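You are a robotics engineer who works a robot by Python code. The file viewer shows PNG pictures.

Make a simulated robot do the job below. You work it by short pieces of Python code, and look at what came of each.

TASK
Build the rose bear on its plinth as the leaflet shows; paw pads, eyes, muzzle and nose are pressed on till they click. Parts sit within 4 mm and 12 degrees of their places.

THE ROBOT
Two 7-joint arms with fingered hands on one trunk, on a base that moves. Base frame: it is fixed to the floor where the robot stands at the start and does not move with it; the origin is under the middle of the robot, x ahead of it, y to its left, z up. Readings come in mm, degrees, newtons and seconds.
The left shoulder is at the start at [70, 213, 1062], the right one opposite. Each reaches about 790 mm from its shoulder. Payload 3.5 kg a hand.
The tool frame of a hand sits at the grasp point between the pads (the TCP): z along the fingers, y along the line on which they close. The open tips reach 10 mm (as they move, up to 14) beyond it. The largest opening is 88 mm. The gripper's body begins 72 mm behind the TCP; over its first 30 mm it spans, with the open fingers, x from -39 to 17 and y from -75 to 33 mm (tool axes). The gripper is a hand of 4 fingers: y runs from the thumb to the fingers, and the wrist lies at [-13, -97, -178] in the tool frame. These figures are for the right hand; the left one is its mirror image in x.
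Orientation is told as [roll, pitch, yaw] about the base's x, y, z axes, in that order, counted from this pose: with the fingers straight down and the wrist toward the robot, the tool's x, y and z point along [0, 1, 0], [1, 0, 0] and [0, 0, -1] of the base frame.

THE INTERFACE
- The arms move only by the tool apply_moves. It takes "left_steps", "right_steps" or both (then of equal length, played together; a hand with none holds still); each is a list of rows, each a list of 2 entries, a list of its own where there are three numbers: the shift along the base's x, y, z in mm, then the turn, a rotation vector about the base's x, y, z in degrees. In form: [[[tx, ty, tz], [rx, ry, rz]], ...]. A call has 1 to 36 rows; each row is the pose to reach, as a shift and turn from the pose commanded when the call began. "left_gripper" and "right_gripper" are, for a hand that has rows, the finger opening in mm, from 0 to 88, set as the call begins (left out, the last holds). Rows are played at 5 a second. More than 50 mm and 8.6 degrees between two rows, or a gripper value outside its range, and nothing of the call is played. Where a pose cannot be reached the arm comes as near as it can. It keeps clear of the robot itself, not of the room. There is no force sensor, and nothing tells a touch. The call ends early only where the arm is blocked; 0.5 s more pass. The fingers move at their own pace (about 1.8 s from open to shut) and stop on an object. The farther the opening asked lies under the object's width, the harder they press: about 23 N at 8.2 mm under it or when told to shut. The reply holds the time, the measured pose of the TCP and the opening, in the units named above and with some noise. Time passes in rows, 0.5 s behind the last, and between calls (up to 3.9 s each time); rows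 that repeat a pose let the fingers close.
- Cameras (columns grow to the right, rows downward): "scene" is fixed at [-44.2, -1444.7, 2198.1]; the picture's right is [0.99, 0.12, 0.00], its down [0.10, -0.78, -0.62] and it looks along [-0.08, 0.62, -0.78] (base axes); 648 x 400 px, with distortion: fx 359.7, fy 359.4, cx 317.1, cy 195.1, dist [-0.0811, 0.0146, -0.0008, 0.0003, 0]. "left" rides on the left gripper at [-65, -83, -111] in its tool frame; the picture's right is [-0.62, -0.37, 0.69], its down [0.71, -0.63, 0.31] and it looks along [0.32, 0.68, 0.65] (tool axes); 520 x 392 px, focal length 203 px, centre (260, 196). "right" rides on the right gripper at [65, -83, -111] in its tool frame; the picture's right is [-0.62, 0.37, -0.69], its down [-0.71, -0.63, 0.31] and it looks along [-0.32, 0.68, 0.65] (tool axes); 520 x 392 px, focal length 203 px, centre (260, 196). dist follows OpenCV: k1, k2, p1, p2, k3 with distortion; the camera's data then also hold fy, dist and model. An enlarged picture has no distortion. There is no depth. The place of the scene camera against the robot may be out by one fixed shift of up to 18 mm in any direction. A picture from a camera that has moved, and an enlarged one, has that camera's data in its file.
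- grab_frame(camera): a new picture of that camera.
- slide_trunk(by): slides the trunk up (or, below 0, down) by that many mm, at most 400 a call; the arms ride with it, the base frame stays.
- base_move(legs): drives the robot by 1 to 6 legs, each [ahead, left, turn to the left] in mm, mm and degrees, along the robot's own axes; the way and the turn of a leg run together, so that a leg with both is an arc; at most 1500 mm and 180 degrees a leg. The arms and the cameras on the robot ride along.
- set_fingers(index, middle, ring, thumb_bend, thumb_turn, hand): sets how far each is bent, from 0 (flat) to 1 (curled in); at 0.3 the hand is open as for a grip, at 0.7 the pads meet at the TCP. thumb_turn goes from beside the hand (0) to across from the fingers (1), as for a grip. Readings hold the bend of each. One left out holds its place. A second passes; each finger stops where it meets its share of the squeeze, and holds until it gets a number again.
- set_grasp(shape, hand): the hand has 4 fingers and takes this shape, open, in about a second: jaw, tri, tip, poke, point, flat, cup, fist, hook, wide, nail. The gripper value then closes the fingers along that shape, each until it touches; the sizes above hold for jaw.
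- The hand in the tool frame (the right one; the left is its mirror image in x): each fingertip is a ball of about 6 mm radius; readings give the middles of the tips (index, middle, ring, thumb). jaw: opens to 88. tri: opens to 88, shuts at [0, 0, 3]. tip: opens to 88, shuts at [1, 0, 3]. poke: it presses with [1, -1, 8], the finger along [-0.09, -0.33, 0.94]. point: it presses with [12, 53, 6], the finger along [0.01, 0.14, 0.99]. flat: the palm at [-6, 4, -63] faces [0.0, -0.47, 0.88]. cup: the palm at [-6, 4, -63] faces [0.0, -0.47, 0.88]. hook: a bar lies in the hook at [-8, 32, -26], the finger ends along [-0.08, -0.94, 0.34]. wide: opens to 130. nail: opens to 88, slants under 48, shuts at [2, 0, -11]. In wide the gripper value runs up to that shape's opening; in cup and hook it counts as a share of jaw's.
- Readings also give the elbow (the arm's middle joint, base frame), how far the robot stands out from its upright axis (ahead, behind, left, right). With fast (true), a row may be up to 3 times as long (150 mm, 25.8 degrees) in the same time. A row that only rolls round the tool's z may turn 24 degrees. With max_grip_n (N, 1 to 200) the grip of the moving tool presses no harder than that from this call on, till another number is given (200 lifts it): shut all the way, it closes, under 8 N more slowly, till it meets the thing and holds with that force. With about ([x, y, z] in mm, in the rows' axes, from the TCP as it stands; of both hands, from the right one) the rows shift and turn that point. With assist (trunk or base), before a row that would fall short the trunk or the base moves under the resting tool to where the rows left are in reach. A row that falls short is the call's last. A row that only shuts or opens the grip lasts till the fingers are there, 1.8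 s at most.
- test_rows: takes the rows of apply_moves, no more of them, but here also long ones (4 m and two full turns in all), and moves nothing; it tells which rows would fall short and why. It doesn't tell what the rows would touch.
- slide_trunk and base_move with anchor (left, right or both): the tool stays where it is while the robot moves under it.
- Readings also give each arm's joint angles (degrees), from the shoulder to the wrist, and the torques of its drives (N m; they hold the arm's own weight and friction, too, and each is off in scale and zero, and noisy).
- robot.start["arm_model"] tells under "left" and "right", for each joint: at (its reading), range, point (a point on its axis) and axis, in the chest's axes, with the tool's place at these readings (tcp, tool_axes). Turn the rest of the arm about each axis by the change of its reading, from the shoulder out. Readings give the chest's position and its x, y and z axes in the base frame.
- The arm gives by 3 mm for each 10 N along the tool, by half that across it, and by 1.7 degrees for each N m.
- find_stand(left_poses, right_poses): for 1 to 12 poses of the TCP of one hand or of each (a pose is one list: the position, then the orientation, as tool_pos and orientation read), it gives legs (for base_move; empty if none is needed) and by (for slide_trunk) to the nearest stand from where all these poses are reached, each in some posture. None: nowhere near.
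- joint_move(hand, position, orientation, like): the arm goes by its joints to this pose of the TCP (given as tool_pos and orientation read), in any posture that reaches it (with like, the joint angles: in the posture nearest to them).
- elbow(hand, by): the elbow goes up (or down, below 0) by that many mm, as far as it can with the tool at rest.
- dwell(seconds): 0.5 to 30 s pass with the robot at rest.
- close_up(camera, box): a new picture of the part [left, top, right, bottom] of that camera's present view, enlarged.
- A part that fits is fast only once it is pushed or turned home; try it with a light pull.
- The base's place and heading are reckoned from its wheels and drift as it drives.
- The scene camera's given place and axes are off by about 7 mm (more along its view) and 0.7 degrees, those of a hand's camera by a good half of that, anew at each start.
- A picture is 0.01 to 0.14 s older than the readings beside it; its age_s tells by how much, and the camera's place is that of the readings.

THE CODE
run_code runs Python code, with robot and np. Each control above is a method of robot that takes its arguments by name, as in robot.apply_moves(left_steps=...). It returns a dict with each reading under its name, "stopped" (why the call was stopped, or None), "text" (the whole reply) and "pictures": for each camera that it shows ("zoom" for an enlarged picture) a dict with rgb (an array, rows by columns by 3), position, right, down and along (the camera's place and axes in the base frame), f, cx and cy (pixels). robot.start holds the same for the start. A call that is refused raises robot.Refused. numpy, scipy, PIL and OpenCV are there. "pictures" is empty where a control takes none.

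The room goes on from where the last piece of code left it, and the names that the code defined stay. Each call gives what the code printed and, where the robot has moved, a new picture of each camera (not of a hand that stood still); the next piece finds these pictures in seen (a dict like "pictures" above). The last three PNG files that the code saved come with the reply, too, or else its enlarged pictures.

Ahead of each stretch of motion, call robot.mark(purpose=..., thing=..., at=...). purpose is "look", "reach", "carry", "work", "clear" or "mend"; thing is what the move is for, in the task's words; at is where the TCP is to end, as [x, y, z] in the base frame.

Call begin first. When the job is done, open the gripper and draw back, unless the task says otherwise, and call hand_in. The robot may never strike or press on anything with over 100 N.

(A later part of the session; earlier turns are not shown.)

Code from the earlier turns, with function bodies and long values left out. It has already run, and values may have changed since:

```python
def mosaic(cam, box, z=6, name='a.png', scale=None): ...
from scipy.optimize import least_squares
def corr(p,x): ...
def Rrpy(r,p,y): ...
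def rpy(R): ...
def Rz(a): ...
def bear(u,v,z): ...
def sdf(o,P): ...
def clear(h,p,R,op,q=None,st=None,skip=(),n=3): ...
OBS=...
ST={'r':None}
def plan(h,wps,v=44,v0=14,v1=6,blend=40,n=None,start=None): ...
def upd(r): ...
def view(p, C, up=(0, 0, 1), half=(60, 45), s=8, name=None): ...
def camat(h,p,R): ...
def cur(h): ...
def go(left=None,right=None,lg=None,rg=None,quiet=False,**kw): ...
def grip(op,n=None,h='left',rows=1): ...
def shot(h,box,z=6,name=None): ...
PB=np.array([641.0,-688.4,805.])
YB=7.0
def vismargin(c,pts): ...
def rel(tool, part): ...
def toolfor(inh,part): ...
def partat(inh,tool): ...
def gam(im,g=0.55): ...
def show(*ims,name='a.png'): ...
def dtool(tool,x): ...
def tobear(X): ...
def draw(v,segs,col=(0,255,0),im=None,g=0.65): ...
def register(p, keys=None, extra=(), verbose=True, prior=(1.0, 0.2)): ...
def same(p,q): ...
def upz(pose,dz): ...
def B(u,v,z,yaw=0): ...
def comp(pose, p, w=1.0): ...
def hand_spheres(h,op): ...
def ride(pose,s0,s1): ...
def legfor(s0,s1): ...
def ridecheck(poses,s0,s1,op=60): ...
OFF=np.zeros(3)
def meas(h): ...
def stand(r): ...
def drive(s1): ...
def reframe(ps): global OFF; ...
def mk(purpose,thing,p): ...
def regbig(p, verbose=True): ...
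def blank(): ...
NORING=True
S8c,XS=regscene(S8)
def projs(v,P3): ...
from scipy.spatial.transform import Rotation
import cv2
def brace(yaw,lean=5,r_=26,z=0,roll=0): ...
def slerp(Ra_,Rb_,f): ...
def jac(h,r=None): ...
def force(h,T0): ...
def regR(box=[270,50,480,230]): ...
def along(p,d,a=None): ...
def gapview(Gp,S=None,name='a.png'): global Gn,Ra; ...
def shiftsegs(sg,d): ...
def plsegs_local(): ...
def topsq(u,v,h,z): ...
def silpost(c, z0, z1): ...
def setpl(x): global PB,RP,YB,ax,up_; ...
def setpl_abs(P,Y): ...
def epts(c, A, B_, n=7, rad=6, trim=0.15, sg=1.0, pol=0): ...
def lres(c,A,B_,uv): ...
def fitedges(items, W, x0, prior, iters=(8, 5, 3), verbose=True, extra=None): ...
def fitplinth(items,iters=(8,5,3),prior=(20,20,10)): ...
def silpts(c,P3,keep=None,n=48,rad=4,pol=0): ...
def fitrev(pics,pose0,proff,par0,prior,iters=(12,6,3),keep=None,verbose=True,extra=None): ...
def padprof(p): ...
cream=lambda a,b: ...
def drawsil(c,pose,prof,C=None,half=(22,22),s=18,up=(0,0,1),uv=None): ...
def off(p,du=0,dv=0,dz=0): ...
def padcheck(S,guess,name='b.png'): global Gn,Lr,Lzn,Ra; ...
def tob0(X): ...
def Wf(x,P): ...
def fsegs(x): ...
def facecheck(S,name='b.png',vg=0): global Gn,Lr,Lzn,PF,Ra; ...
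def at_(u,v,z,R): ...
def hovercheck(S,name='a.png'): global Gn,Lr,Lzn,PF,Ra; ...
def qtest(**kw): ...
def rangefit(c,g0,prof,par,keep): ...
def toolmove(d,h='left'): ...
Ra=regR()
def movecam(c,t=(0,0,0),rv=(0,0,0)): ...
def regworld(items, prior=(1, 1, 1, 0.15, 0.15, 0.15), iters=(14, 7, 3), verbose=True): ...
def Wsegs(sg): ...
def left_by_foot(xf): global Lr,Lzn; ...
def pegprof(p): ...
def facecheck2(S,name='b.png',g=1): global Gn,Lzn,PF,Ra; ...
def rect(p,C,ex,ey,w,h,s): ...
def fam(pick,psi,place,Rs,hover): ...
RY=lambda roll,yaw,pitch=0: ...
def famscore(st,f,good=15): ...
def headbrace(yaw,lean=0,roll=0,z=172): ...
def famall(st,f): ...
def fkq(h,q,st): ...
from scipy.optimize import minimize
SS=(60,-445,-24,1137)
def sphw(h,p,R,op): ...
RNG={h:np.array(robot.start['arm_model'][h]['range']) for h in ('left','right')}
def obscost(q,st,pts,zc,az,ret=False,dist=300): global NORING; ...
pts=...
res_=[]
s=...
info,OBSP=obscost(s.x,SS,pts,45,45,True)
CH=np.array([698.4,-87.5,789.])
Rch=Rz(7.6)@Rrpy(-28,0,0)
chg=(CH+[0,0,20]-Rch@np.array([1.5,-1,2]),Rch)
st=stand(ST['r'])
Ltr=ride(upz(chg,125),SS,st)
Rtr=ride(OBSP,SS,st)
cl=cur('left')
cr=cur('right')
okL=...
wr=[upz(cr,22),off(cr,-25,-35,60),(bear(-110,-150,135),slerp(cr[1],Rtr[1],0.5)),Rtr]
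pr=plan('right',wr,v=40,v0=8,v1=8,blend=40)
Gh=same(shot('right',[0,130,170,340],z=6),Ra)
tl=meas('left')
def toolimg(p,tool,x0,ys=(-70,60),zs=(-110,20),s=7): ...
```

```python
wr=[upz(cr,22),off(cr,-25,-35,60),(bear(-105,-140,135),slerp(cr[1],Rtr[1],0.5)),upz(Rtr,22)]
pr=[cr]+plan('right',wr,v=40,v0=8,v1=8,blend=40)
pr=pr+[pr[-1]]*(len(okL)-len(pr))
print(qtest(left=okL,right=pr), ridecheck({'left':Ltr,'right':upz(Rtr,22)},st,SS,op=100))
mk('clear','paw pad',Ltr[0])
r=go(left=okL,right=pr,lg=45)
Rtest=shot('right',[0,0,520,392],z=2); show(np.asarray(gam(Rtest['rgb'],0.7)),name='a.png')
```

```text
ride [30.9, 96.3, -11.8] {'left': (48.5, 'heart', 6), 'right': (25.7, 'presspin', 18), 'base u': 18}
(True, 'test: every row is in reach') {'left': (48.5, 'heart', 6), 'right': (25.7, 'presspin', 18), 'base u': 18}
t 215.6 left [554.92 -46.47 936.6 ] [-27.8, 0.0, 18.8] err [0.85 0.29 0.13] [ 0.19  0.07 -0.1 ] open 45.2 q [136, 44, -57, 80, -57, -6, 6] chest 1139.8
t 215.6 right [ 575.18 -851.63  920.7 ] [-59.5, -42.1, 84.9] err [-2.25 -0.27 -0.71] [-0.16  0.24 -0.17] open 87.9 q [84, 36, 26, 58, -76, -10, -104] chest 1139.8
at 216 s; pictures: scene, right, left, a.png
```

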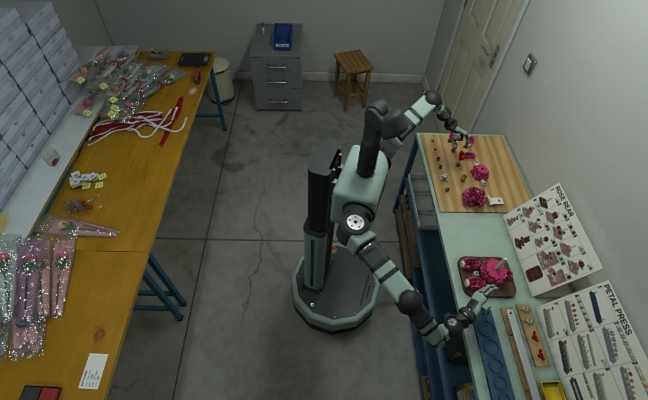

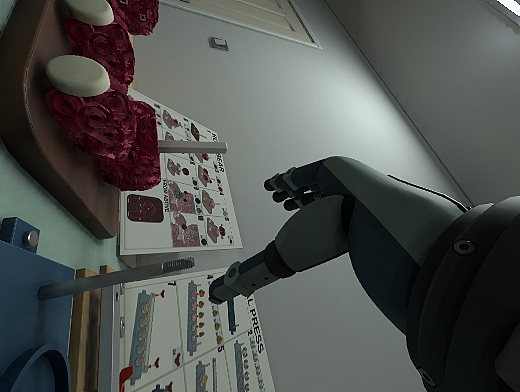

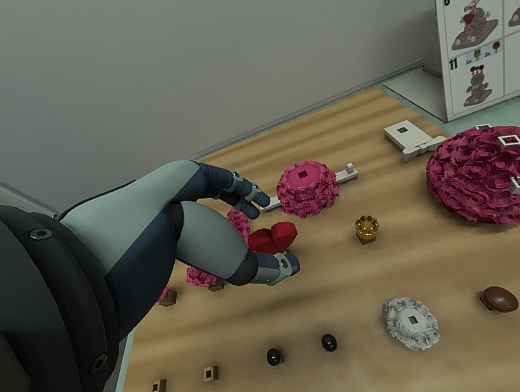

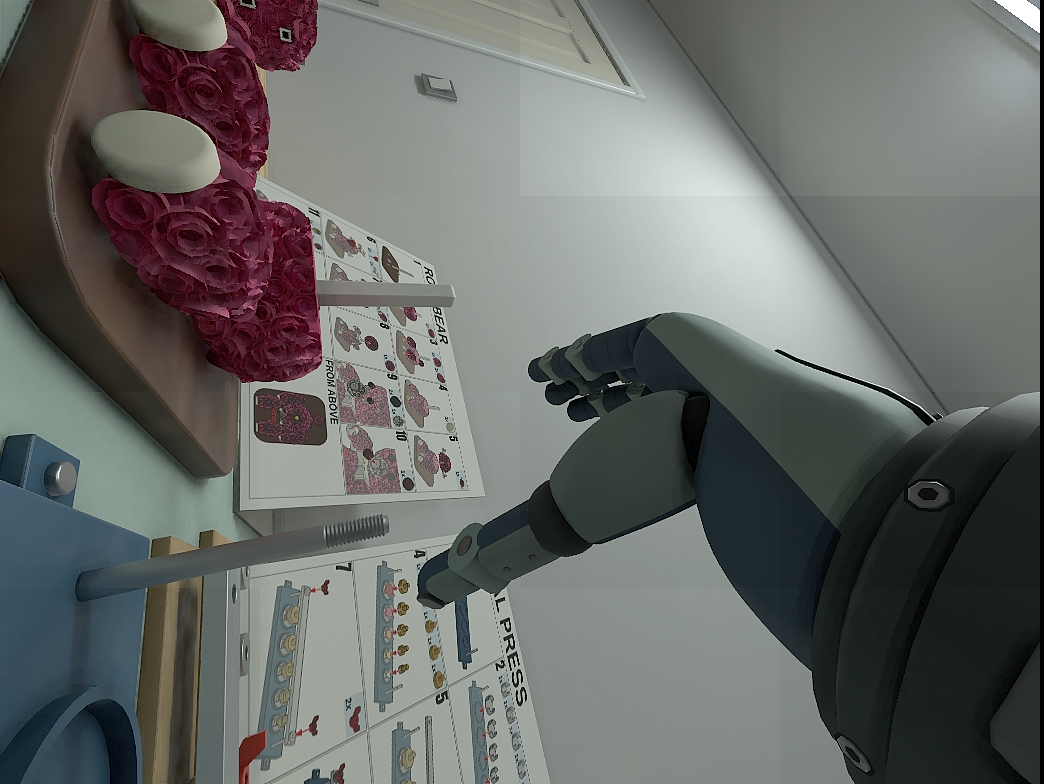

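```python
LB3=shot('left',[230,0,520,380],z=6)
LB3r=register(LB3)
Rb3=register(shot('right',[0,0,270,392],z=5))
x=fitplinth([(Rb3,silpost(Rb3,130,152)+silpost(Rb3,66,90))],iters=(6,4,3),prior=(1,1,0.01))
SC4=corr(mosaic('scene',[415,125,535,310],z=6,name=None),XS)
mk('reach','chest',upz(chg,125)[0])
drive(SS)
blank()
```

```text
reg left 12 d [-0.   -3.1   0.13 -0.07  0.01 -0.06] rms 0.18 true-cmd [ 0.41 -2.75  0.6 ] [ 0.04  0.04 -0.18]
reg right 423 d [-0.2   0.62  0.03  0.02  0.01  0.08] rms 0.06 true-cmd [-1.42  0.69  0.05] [-0.11  0.19 -0.04]
fit [ 0.   -0.14 -0.  ] sd [0.75 0.65 0.01] res [ 0.5  0.5 -0.2 -0.5]
stand [  60.4 -442.4  -24.  1139.8] None
at 217 s; pictures: scene, right, left, a.png
```

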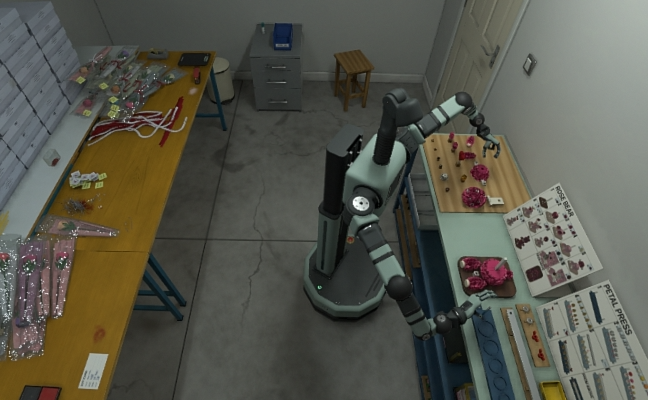

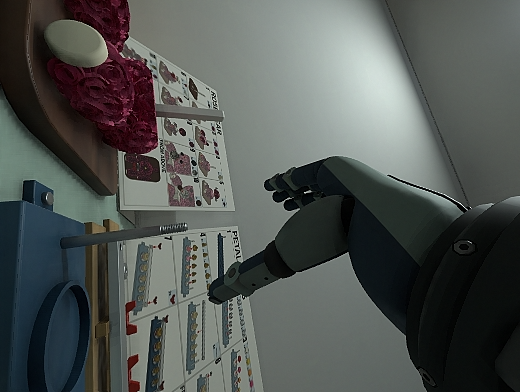

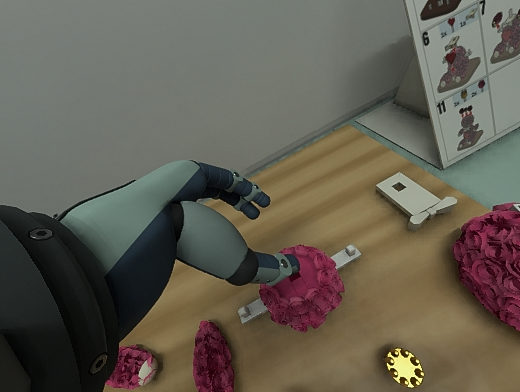

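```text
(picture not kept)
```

```python
pr_=regbig(shot('right',[100,40,290,392],z=4))
pl_=regbig(shot('left',[390,0,520,170],z=6))
print(OFF)
reframe([pr_,pl_])
print(OFF)
Ra=register(shot('right',[100,40,290,392],z=4))
LB4=register(shot('left',[100,0,520,392],z=5))
print(stand(ST['r']),cur('left')[0],meas('left')[0],LB4['tool'][0]); print(cur('right')[0],meas('right')[0],Ra['tool'][0])
blank()
```

```text
coarse 183 [-0.02 -0.89 -0.05  0.02  0.03 -0.06]
reg right 489 d [ 0.02  0.    0.03 -0.    0.    0.  ] rms 0.05 true-cmd [-0.01 -0.89 -0.02] [ 0.02  0.03 -0.06]
coarse 15 [ 2.59 -2.53 -0.45  0.02  0.15 -0.31]
reg left 10 d [ 0.17 -0.5  -1.1  -0.1   0.04  0.07] rms 0.21 true-cmd [ 2.76 -3.04 -1.56] [-0.08  0.19 -0.25]
[-5.44 -3.09  0.45]
reframe [ 2.96  0.1  -0.19] OFF [-2.48 -2.97  0.26] res [ 0.1 -0.8 -0.9 -0.1  0.8  0.4]
[-2.48 -2.97  0.26]
reg right 492 d [-0.08  0.84 -0.02  0.02  0.03  0.13] rms 0.05 true-cmd [-0.08  0.84 -0.02] [0.02 0.03 0.13]
reg left 10 d [-0.38 -0.72 -0.9  -0.01  0.18 -0.02] rms 0.17 true-cmd [-0.38 -0.72 -0.9 ] [-0.01  0.18 -0.02]
(np.float64(61.939694259788475), np.float64(-442.47745278013815), np.float64(-24.236337829682178), 1139.8) [699.49 -88.54 937.13] [700.02 -88.54 936.8 ] [699.11 -89.26 936.23]
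[ 558.74 -879.01  921.68] [ 558.95 -878.89  920.6 ] [ 558.66 -878.16  921.66]
at 217 s; pictures: a.png
```

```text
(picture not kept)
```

```python
mk('reach','chest',chg[0])
r=upd(robot.set_grasp(shape='wide',hand='left')); NORING=False
print(ST['r']['left_fingertips'],ST['r']['left_opening'])
LC=same(shot('left',[225,225,375,345],z=6),LB4)
CHt=np.array([698.4,-87.5,825.])
vA=view(LC,CHt,up=(1,0,0),half=(92,50),s=10); vB=view(LB3r,CHt,half=(92,50),s=10); vS=view(SC4,CHt,half=(80,70),s=7)
show(np.asarray(gam(vA['rgb'],0.7)),name='a.png'); show(np.asarray(gam(vB['rgb'],0.7)),name='b.png'); show(np.asarray(gam(vS['rgb'],0.7)),name='c.png')
```

```text
[[-5.3, 70.0, -11.9], [8.8, 66.5, -8.6], [24.1, 63.0, -10.2], [1.0, -69.4, -10.9]] 127.4
at 218 s; pictures: scene, left, a.png, b.png, c.png
```

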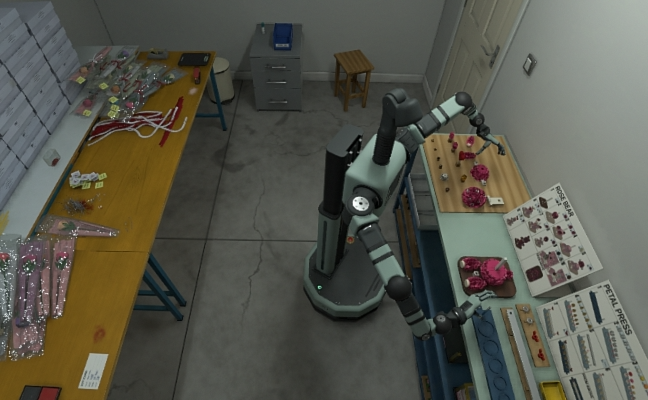

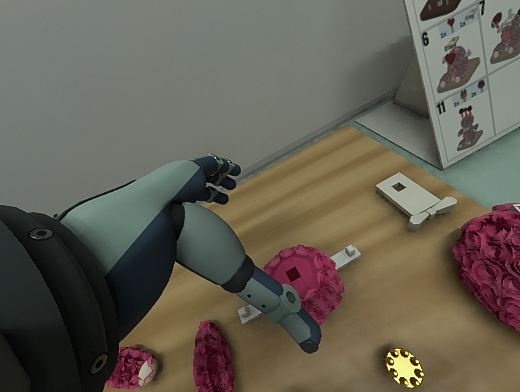

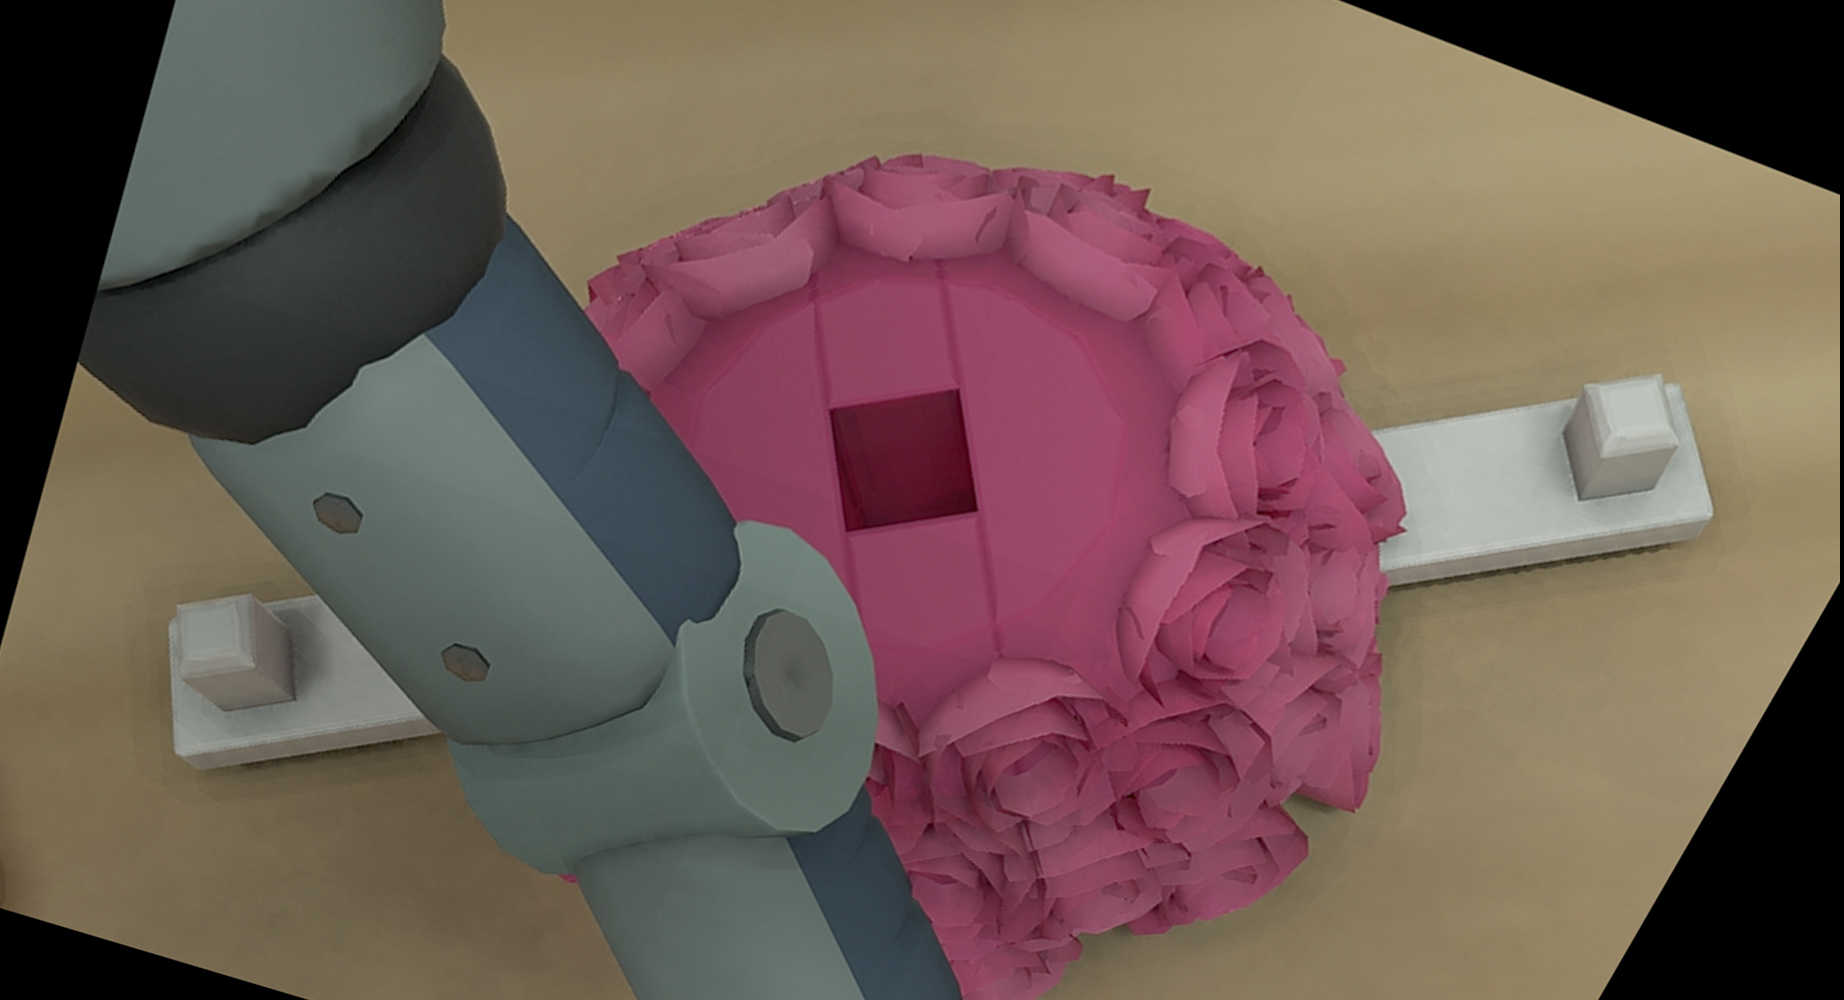

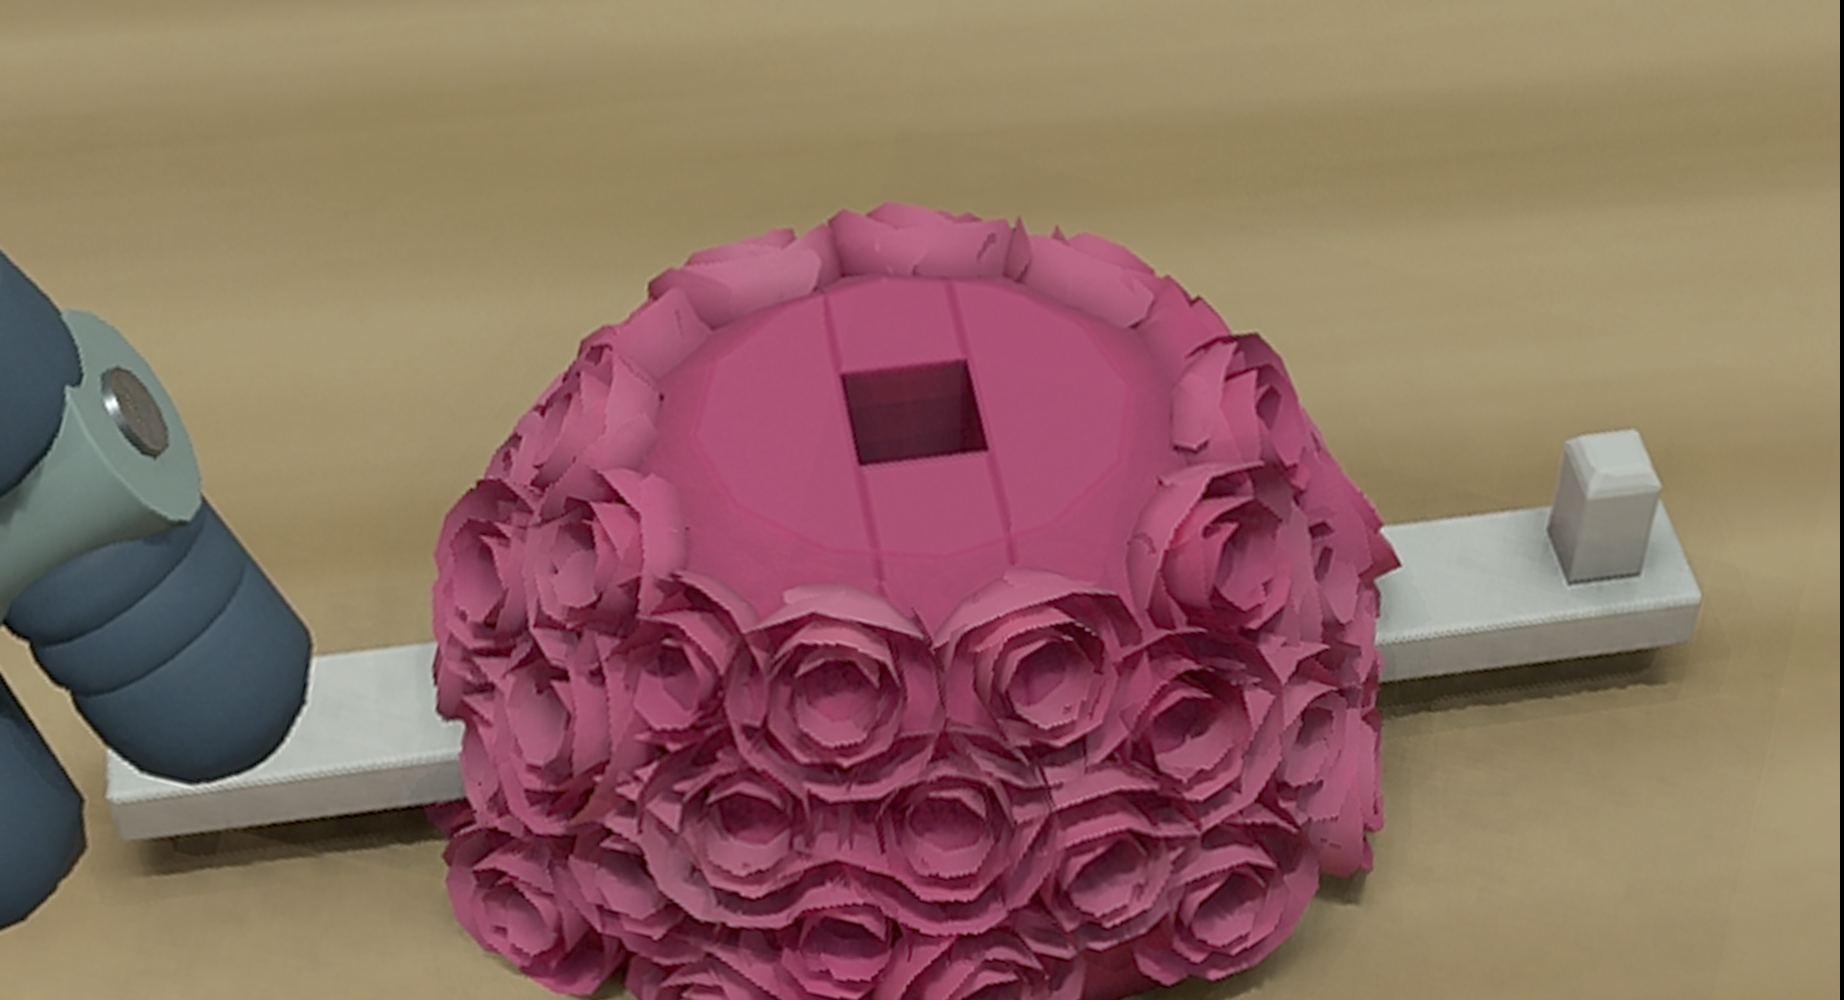

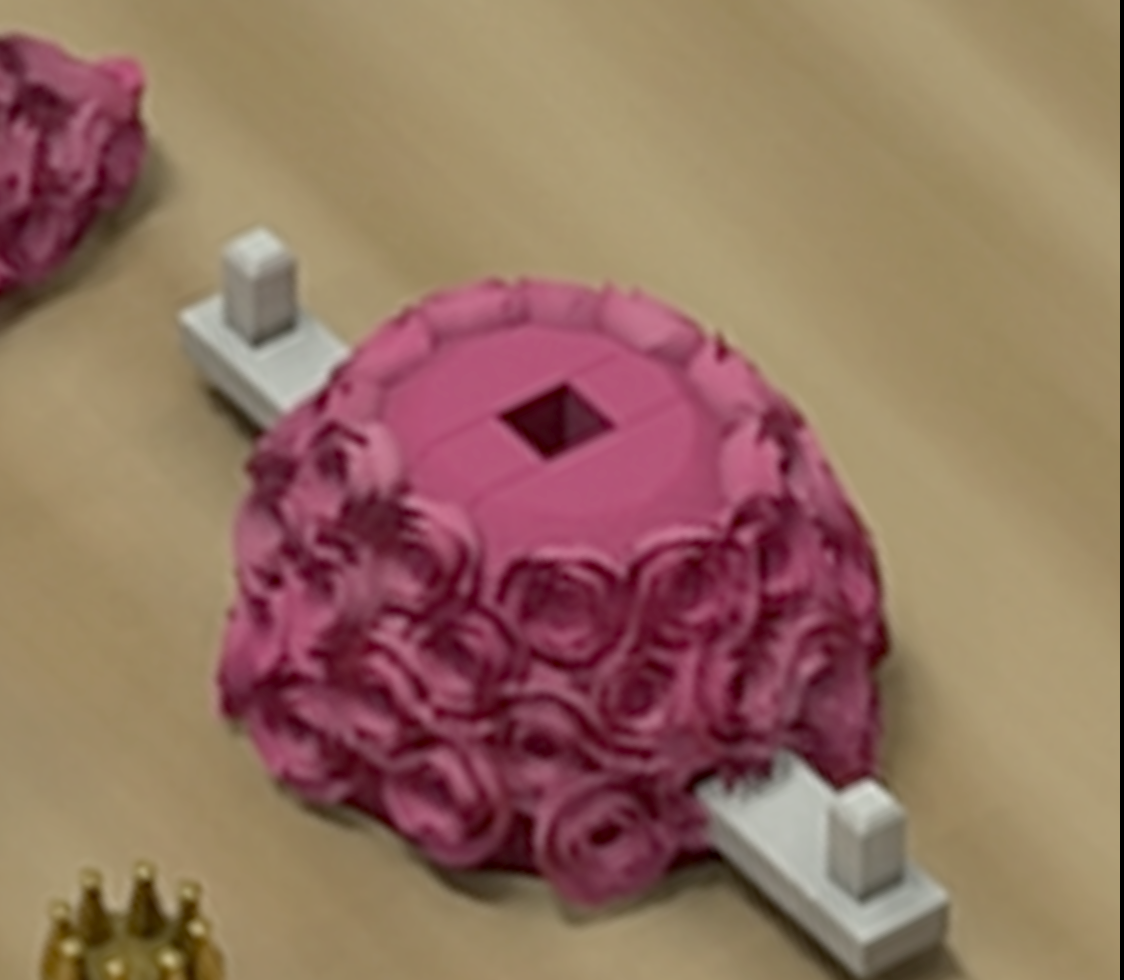

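```python
def fitpts(obs,pose0,par0,ppri,pri=(20,20,20,.3,.3,10),campri=None,verbose=True):
    # obs: list of (view, sigma_px, [(fn(par)->local point, uv)]); campri: per view sigma of camera shift
    par0=np.array(par0,float); n=len(par0); campri=campri or [0.01]*len(obs)
    def res(x):
        p,R=dtool(pose0,x[:6]); par=par0+x[6:6+n]; o=[]
        for i,(v,sg,L) in enumerate(obs):
            t=x[6+n+3*i:9+n+3*i]
            P=np.array([p+R@np.array(f(par),float)-t for f,_ in L]); o.append(((projs(v,P)-np.array([u for _,u in L]))/sg).ravel())
        return np.r_[np.concatenate(o),x/np.r_[pri,ppri,np.repeat(campri,3)]]
    s=least_squares(res,np.zeros(6+n+3*len(obs)),loss='soft_l1',f_scale=2); x=s.x
    sd=np.sqrt(np.diag(np.linalg.inv(s.jac.T@s.jac))); pose=dtool(pose0,x[:6])
    if verbose:
        print('pose',np.round(pose[0],2),np.round(Rotation.from_matrix(pose[1]).as_euler('xyz',degrees=True),2),'sd',np.round(sd[:6],2))
        print('par',np.round(par0+x[6:6+n],2),'sd',np.round(sd[6:6+n],2),'cam',np.round(x[6+n:],1))
        m=len(s.fun)-len(x); print('res max',np.round(np.abs(s.fun[:m]).max(),1),'rms',np.round(np.sqrt((s.fun[:m]**2).mean()),2))
    return pose,par0+x[6:6+n]
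# par: a, ub, wb, lb, zb, tb, vp, pw, ph
H=lambda su,sv:(lambda p:(su*p[0],sv*p[0],0))
BT=lambda su,sv:(lambda p:(p[1]+su*p[2],sv*p[3],p[4]))
BB=lambda su,sv:(lambda p:(p[1]+su*p[2],sv*p[3],p[4]-p[5]))
PG=lambda side,su,sv,top=0:(lambda p:(p[1]+su*p[7],side*p[6]+sv*p[7],p[4]+top*p[8]))
oA=[(H(1,1),(831,409)),(H(1,-1),(959,389)),(H(-1,-1),(978,511)),(H(-1,1),(846,532)),(BT(-1,1),(174,753)),(BT(1,1),(169,622)),(BT(-1,-1),(1713,515)),(BT(1,-1),(1680,383)),(PG(-1,-1,1),(1580,499)),(PG(-1,-1,-1),(1655,487)),(PG(1,-1,1),(219,711)),(PG(1,-1,-1),(296,700))]
oB=[(H(1,1),(840,374)),(H(1,-1),(968,359)),(H(-1,-1),(988,449)),(H(-1,1),(859,466)),(BT(-1,-1),(1701,598)),(BT(-1,1),(108,801)),(BB(-1,-1),(1692,638)),(BB(-1,1),(121,840)),(PG(-1,-1,1),(1568,583)),(PG(-1,-1,-1),(1641,574)),(PG(-1,-1,1,1),(1586,497)),(PG(-1,-1,-1,1),(1662,488))]
oS=[(H(-1,1),(499,417)),(H(1,1),(565,383)),(H(1,-1),(613,425)),(H(-1,-1),(547,460)),(BT(-1,-1),(862,940)),(BT(1,-1),(949,896)),(BT(-1,1),(179,322))]
CHP,chp=fitpts([(vA,1.5,oA),(vB,1.5,oB),(vS,3,oS)],(np.array([698.4,-87.5,838.6]),Rz(7.6)),[6.3,0,7.5,83,-34,6,74,3.9,12],[1,5,3,5,10,3,5,1,5],campri=[0.01,1.2,4])
```

```text
pose [697.58 -86.91 839.15] [-0.07  0.12  8.  ] sd [0.4  0.11 1.06 0.07 0.28 0.05]
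par [  6.23   0.21   7.65  82.85 -34.15   6.76  73.44   3.93  13.7 ] sd [0.05 0.25 0.11 0.34 0.3  0.24 0.31 0.06 0.23] cam [-0.   0.  -0.   0.4 -0.1  0.1 -0.2  0.4  1.1]
res max 2.7 rms 0.89
at 218 s; pictures: none, as the robot has not moved
```

```python
Rch=Rz(8)@Rrpy(-28,0,0)
chg=(CHP[0]+[0,0,-28.5]-Rch@np.array([4.5,-1,0]),Rch)
tg=comp(chg,LB4); print(chg[0],tg[0])
p_=plan('left',[upz(tg,40),tg],v=36,v0=14,v1=6,blend=20)
for p,R in p_: print(np.round(p),clear('left',p,R,102,skip=('chest',),n=3))
pr=plan('right',[OBSP],n=len(p_)); print([clear('right',p,R,88,n=2) for p,R in pr[-1:]])
print(qtest(left=p_,right=pr))
blank()
```

```text
[699.12 -90.71 812.76] [699.5  -89.98 813.66]
[699. -89. 926.] [(68.8, 'heart', 18), (101.5, 'crown', 18), (103.2, 'bar', 12)]
[699. -89. 906.] [(58.7, 'heart', 18), (84.8, 'crown', 18), (86.3, 'bar', 12)]
[699. -90. 878.] [(49.9, 'heart', 19), (63.2, 'crown', 18), (63.9, 'bar', 12)]
[699. -90. 849.] [(47.8, 'bar', 12), (48.1, 'heart', 25), (48.4, 'crown', 18)]
[699. -90. 829.] [(28.1, 'board', 12), (30.0, 'heart', 25), (33.6, 'table', 12)]
[699. -90. 818.] [(17.8, 'board', 12), (21.3, 'heart', 25), (23.3, 'table', 12)]
[699. -90. 814.] [(13.0, 'board', 12), (17.5, 'heart', 25), (18.5, 'table', 12)]
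[[(26.7, 'press', 18), (51.6, 'presspin', 0)]]
(True, 'test: every row is in reach')
at 218 s; pictures: scene, a.png
```

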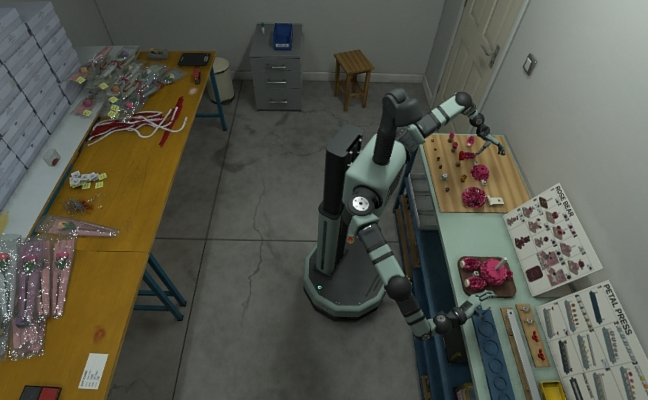

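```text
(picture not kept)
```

```python
r=go(left=p_,right=pr,lg=104)
print(r['left_fingertips'])
def chestsegs(P,par=None):
    a,ub,wb,lb,zb,tb,vp,pw,ph_=chp if par is None else par
    hole=[((a,a,0),(a,-a,0)),((a,-a,0),(-a,-a,0)),((-a,-a,0),(-a,a,0)),((-a,a,0),(a,a,0))]
    bar=[((-wb,-lb,zb),(wb,-lb,zb)),((-wb,-lb,zb),(-wb,-52,zb)),((wb,-lb,zb),(wb,-52,zb)),((-wb,-lb,zb-tb),(-wb,-52,zb-tb))]
    peg=[((su*pw,-vp+sv*pw,zb),(su*pw,-vp+sv*pw,zb+ph_)) for su in (-1,1) for sv in (-1,1)]
    L=hole+bar+peg
    return L if P is None else [(P[0]+P[1]@np.array(a_),P[0]+P[1]@np.array(b_)) for a_,b_ in L]
def Wpose(pose0): 
    def W(x,P):
        p,R=dtool(pose0,x); return p+R@np.array(P,float)
    return W
Lc=shot('left',[170,90,420,330],z=5)
v=view(Lc,CHP[0]+[0,-25,-15],up=(1,0,0),half=(70,50),s=10); show(draw(v,chestsegs(CHP)),name='a.png')
```

```text
t 220.1 left [701.52 -89.63 812.7 ] [-28.1, 0.2, 7.7] err [ 2.02  0.35 -0.96] [-0.13  0.18 -0.04] open 105.3 q [113, 56, -35, 70, -52, 0, 0] chest 1141.4
t 220.1 right [ 558.37 -882.    897.9 ] [-59.6, -42.1, 73.4] err [-0.06 -1.74 -1.51] [-0.13  0.2  -0.18] open 87.9 q [76, 39, 41, 55, -71, -19, -108] chest 1141.4
[[-5.6, 57.2, -3.0], [9.1, 56.7, -0.6], [23.0, 58.6, -4.9], [0.1, -55.6, -1.6]]
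at 220 s; pictures: scene, right, left, a.png
```

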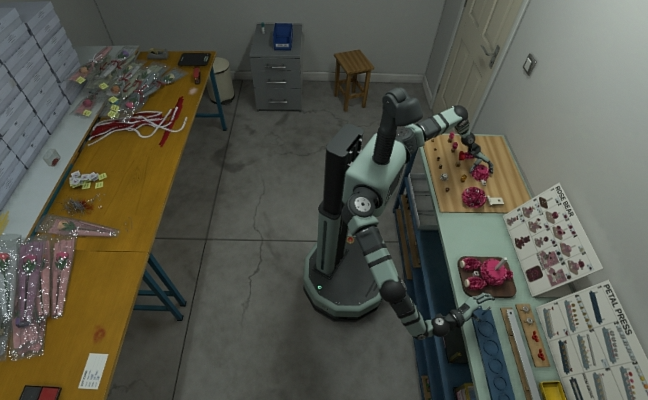

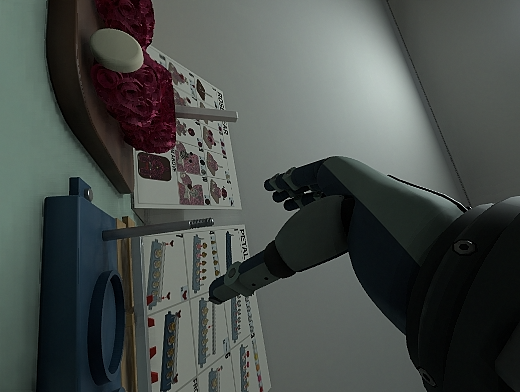

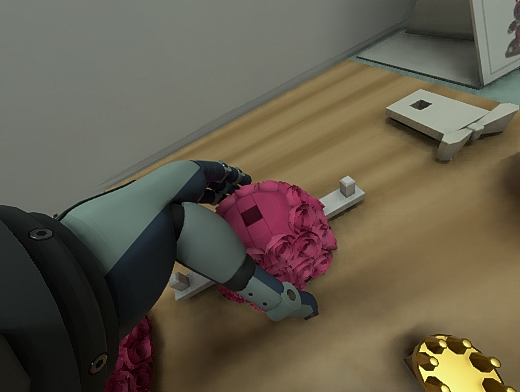

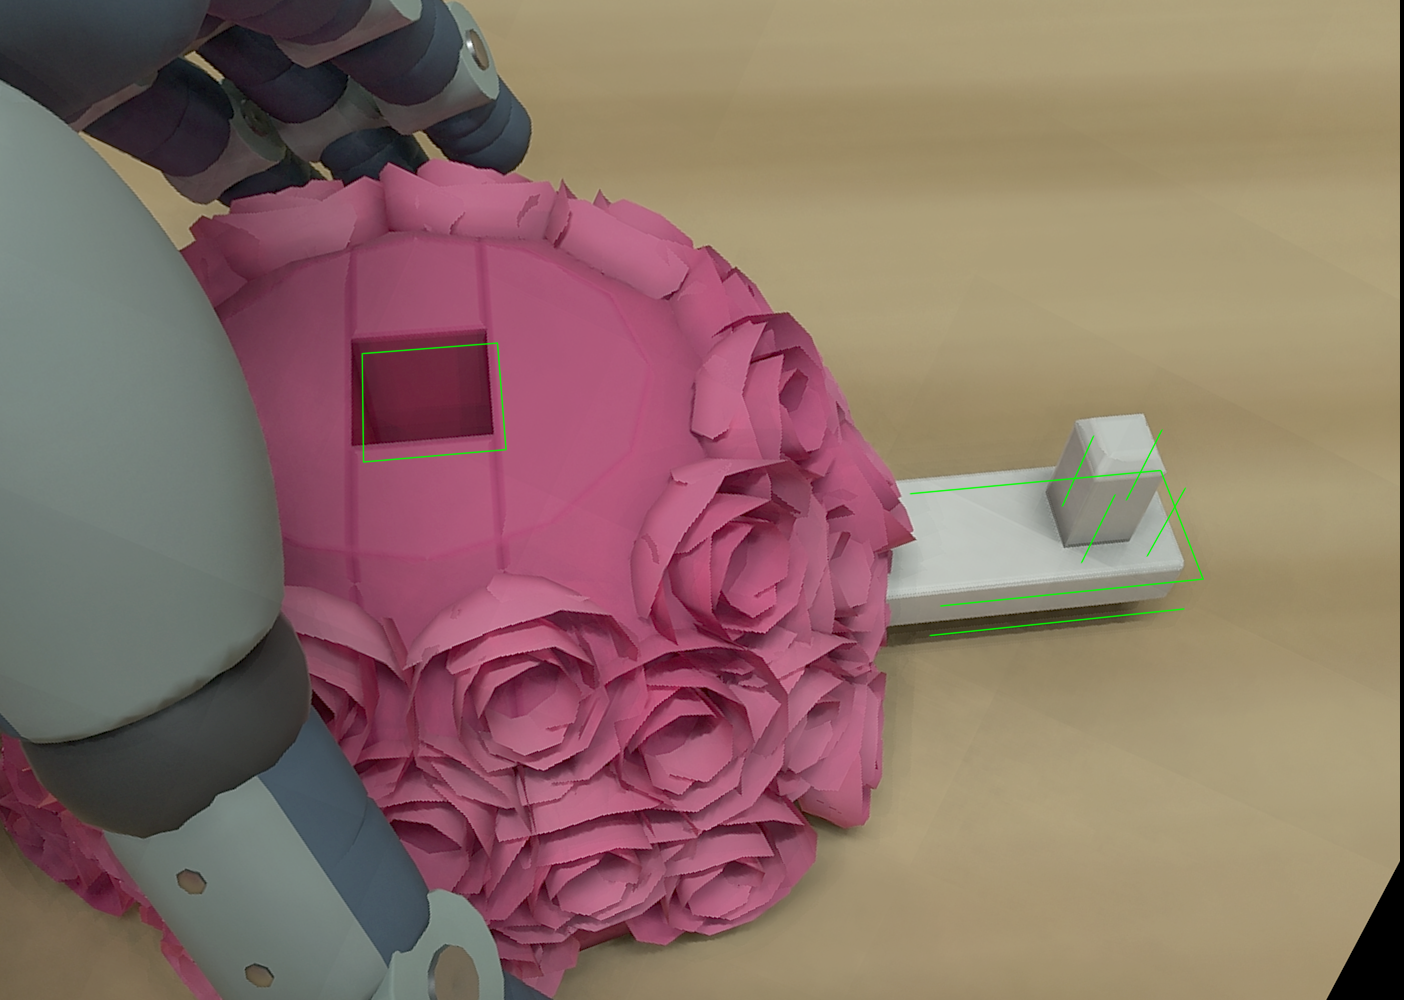

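```python
CS=chestsegs(None)
FITS=CS[:8]+[CS[9],CS[10]]
def fitchest(pics,P0,pri=(3,3,3,1.5,1.5,1.5),iters=(12,6,3),segs=None):
    x=fitedges([(c,segs or FITS) for c in pics],Wpose(P0),np.zeros(6),pri,iters); return dtool(P0,x)
P1=fitchest([Lc],(CHP[0]+[1.8,1.1,0],CHP[1]),pri=(3,3,1.5,.2,.2,.5))
ih=rel(Lc['tool'],P1); print('in tool',ih[0]+ih[1]@[0,0,-28.5])
mk('reach','chest',cur('left')[0])
grip(0,12,rows=4)
Lc=shot('left',[170,90,420,330],z=5)
P2_=fitchest([Lc],partat(ih,Lc['tool']),iters=(16,8,4,3))
ih2=rel(Lc['tool'],P2_); print('in tool',ih2[0]+ih2[1]@[0,0,-28.5],Rotation.from_matrix(P2_[1]).as_euler('xyz',degrees=True))
v=view(Lc,CHP[0]+[0,-25,-15],up=(1,0,0),half=(70,50),s=10); show(draw(v,chestsegs(P2_)),name='a.png')
```

```text
fit [ 0.1   0.2  -0.26  0.23 -0.05 -0.03] sd [0.41 0.12 0.52 0.26 0.2  0.25] res [-0.2 -0.7 -0.2 -0.3  0.2 -1.3  1.1 -0.3 -0.9  0.1]
in tool [ 5.19 -0.29  0.02]
t 222.0 open 82.1 tips [[-4.3, 41.5, 3.0], [8.7, 46.0, 3.3], [22.2, 43.9, -0.3], [-0.3, -49.8, 0.8]]
fit [-0.14 -0.13  0.06  0.13  2.46 -0.4 ] sd [0.56 0.15 0.76 0.4  0.68 0.47] res [-0.   0.3  0.2  1.  -2.1  0.9 -0.7 -1.  -0.3]
in tool [ 5.27 -1.65 -0.11] [0.57 2.54 7.58]
at 222 s; pictures: scene, left, a.png
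```

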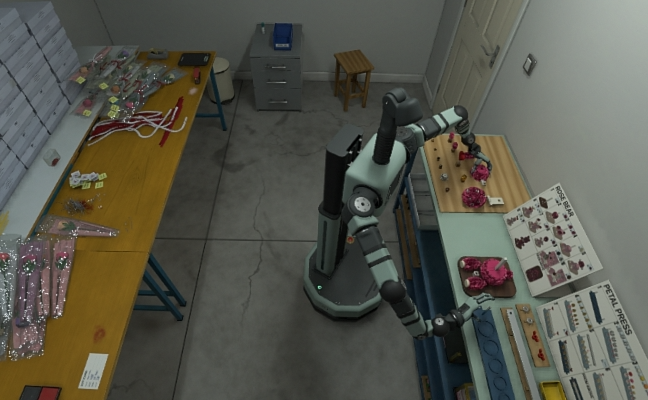

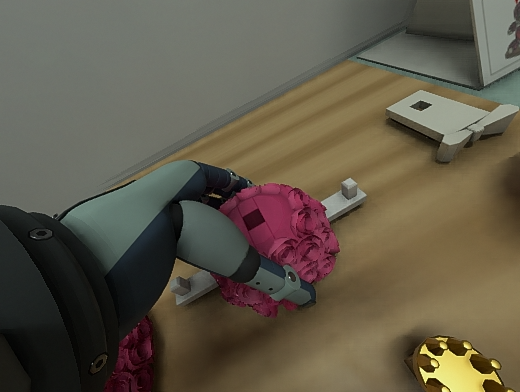

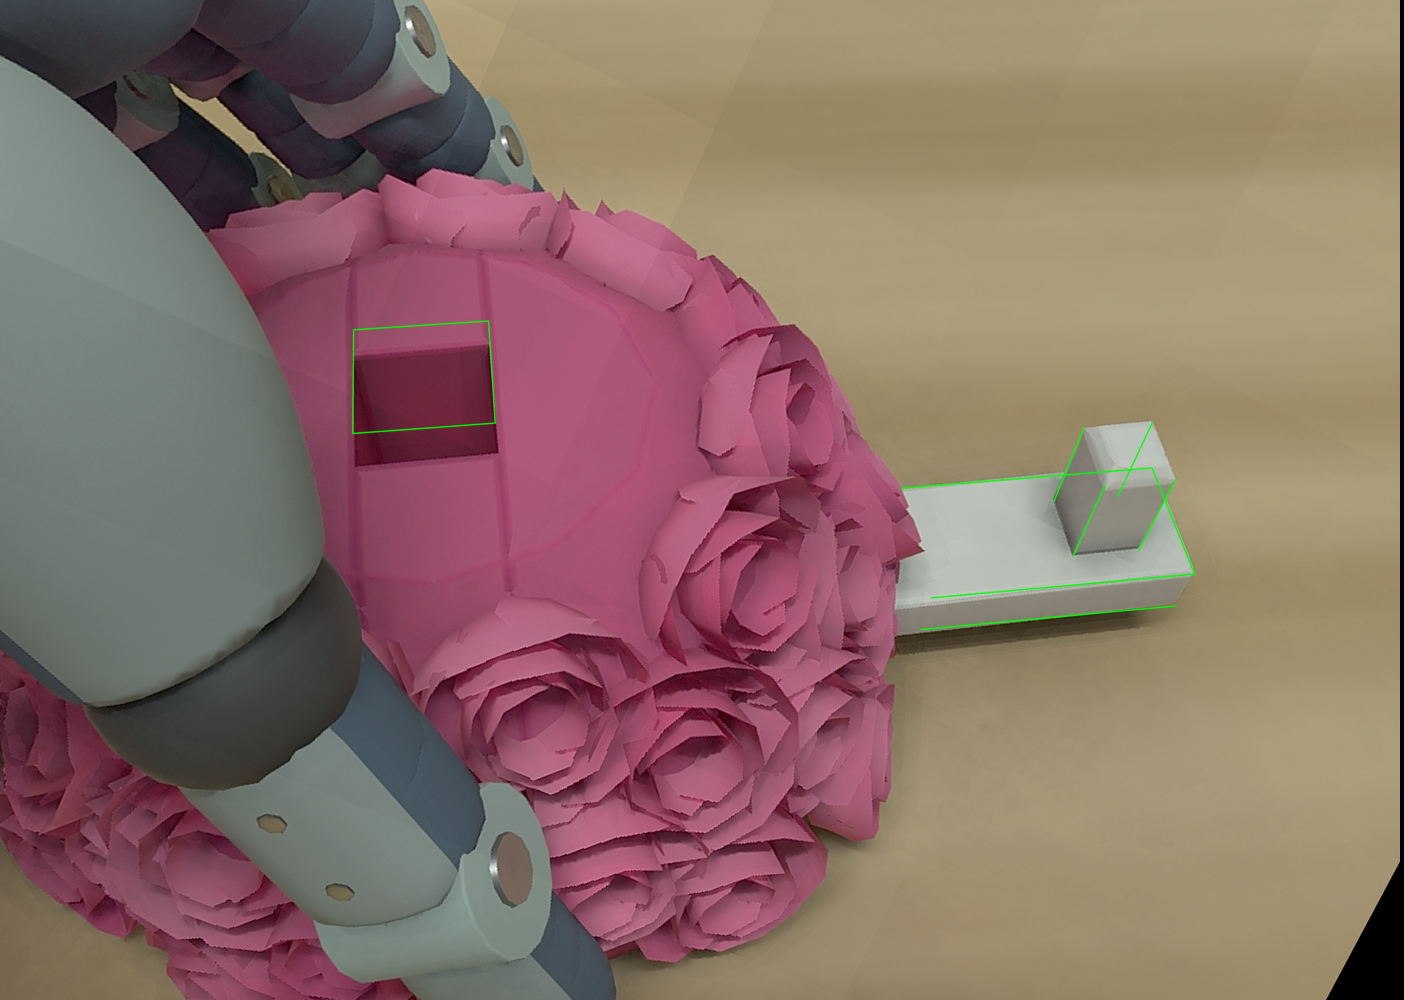

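```python
oC=[(H(1,1),(355,357)),(H(1,-1),(490,346)),(H(-1,-1),(498,453)),(H(-1,1),(355,466)),(BT(-1,-1),(1193,573)),(BB(-1,-1),(1177,606)),(PG(-1,-1,1),(1074,554)),(PG(-1,-1,-1),(1139,549))]
P2_,_=fitpts([(v,1.5,oC)],partat(ih,Lc['tool']),chp,[.01]*9,pri=(4,4,2,2,3,3))
P2_=fitchest([Lc],P2_,iters=(4,3))
INC=rel(Lc['tool'],P2_); print('in tool',INC[0]+INC[1]@[0,0,-28.5],Rotation.from_matrix(P2_[1]).as_euler('xyz',degrees=True))
show(draw(v,chestsegs(P2_)),name='a.png')
CHH=50.0
def chest_at(gap): return B(0,0,154.2+gap+CHH)
print(B(0,0,10),tobear(B(1,2,3)[0]))
hov=toolfor(INC,chest_at(14)); print(tobear(hov[0]),rpy(hov[1]))
OBS.pop('chest'); OBS.pop('bar')
cl=cur('left')
def loadclear(tool,inh,pts,skip=()):
    p,R=partat(inh,tool); P=p+np.array(pts)[:,:3]@R.T; rr=np.array(pts)[:,3]
    return min((round(float((sdf(o,P)-rr).min()),1),k) for k,o in OBS.items() if k not in skip)
LDC=[(0,0,-25,25)]+[(35*np.cos(a),35*np.sin(a),-38,12) for a in np.arange(0,6.28,0.52)]+[(0,s*y,-32,10) for s in(-1,1) for y in (55,76)]
for mx in (715,740,690):
    wps=[upz(cl,30),(cl[0]+[10,-30,150],cl[1]),(np.array([mx,-380,1010]),slerp(cl[1],hov[1],.5)),off(hov,0,70,22),upz(hov,12),hov]
    p_=plan('left',wps,v=44,v0=6,v1=5,blend=50)
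    ok=qtest(left=p_); print(mx,len(p_),ok)
    if ok[0]: pl=p_; break
for p,R in pl: print(np.round(p),clear('left',p,R,82,n=1),loadclear((p,R),INC,LDC))
```

```text
pose [697.84 -86.15 838.42] [-0.31 -0.32  8.01] sd [0.53 0.15 0.7  0.34 0.75 0.46]
par [  6.23   0.21   7.65  82.85 -34.15   6.76  73.44   3.93  13.7 ] sd [0.01 0.01 0.01 0.01 0.01 0.01 0.01 0.01 0.01] cam [0. 0. 0.]
res max 2.7 rms 0.93
fit [-1.   -0.16  1.39  0.65 -0.3   0.31] sd [0.53 0.15 0.7  0.33 0.55 0.44] res [ 0.3 -0.2  0.1 -0.2  0.3 -0.9  1.  -0.4 -1.6  0.5]
in tool [ 5.33 -3.07  0.25] [ 0.29 -0.71  8.32]
(array([ 654.3 , -683.62,  806.48]), array([[ 1.  , -0.09,  0.  ],
       [ 0.09,  1.  ,  0.  ],
       [ 0.  ,  0.  ,  1.  ]])) [1. 2. 3.]
[  3.09  -4.59 192.4 ] [-28.39   0.93   5.04]
715 21 (True, 'test: every row is in reach')
[699. -90. 820.] [(14.3, 'board', 12)] (9.3, 'board')
[700. -90. 836.] [(30.6, 'board', 12)] (25.5, 'board')
[702. -96. 869.] [(58.4, 'crown', 18)] (55.1, 'arm2')
[ 705. -107.  911.] [(78.6, 'heart', 19)] (69.4, 'heart')
[ 708. -123.  947.] [(108.7, 'heart', 18)] (91.7, 'heart')
[ 710. -153.  968.] [(127.3, 'head', 18)] (109.1, 'head')
[ 711. -194.  977.] [(113.2, 'head', 18)] (98.8, 'head')
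[ 712. -237.  985.] [(107.1, 'head', 18)] (94.2, 'head')
[ 713. -280.  992.] [(111.6, 'head', 18)] (98.0, 'head')
[ 714. -323. 1000.] [(104.9, 'leaflet', 6)] (108.2, 'head')
[ 713. -365. 1006.] [(106.8, 'leaflet', 12)] (115.1, 'leaflet')
[ 707. -408. 1010.] [(118.1, 'leaflet', 12)] (126.5, 'leaflet')
[ 696. -450. 1010.] [(131.9, 'leaflet', 12)] (140.4, 'leaflet')
[ 685. -492. 1010.] [(141.0, 'pad1', 25)] (119.5, 'post')
[ 674. -534. 1011.] [(124.5, 'pad1', 18)] (81.7, 'post')
[ 663. -576. 1011.] [(108.8, 'pad1', 18)] (52.0, 'post')
[ 654. -618. 1010.] [(82.3, 'post', 18)] (42.8, 'post')
[ 655. -659. 1005.] [(60.5, 'post', 18)] (30.1, 'post')
[ 657. -683. 1002.] [(52.3, 'post', 12)] (26.6, 'post')
[ 658. -688.  994.] [(46.9, 'post', 12)] (19.0, 'post')
[ 658. -688.  989.] [(44.4, 'post', 12)] (14.0, 'post')
at 222 s; pictures: scene, a.png
```

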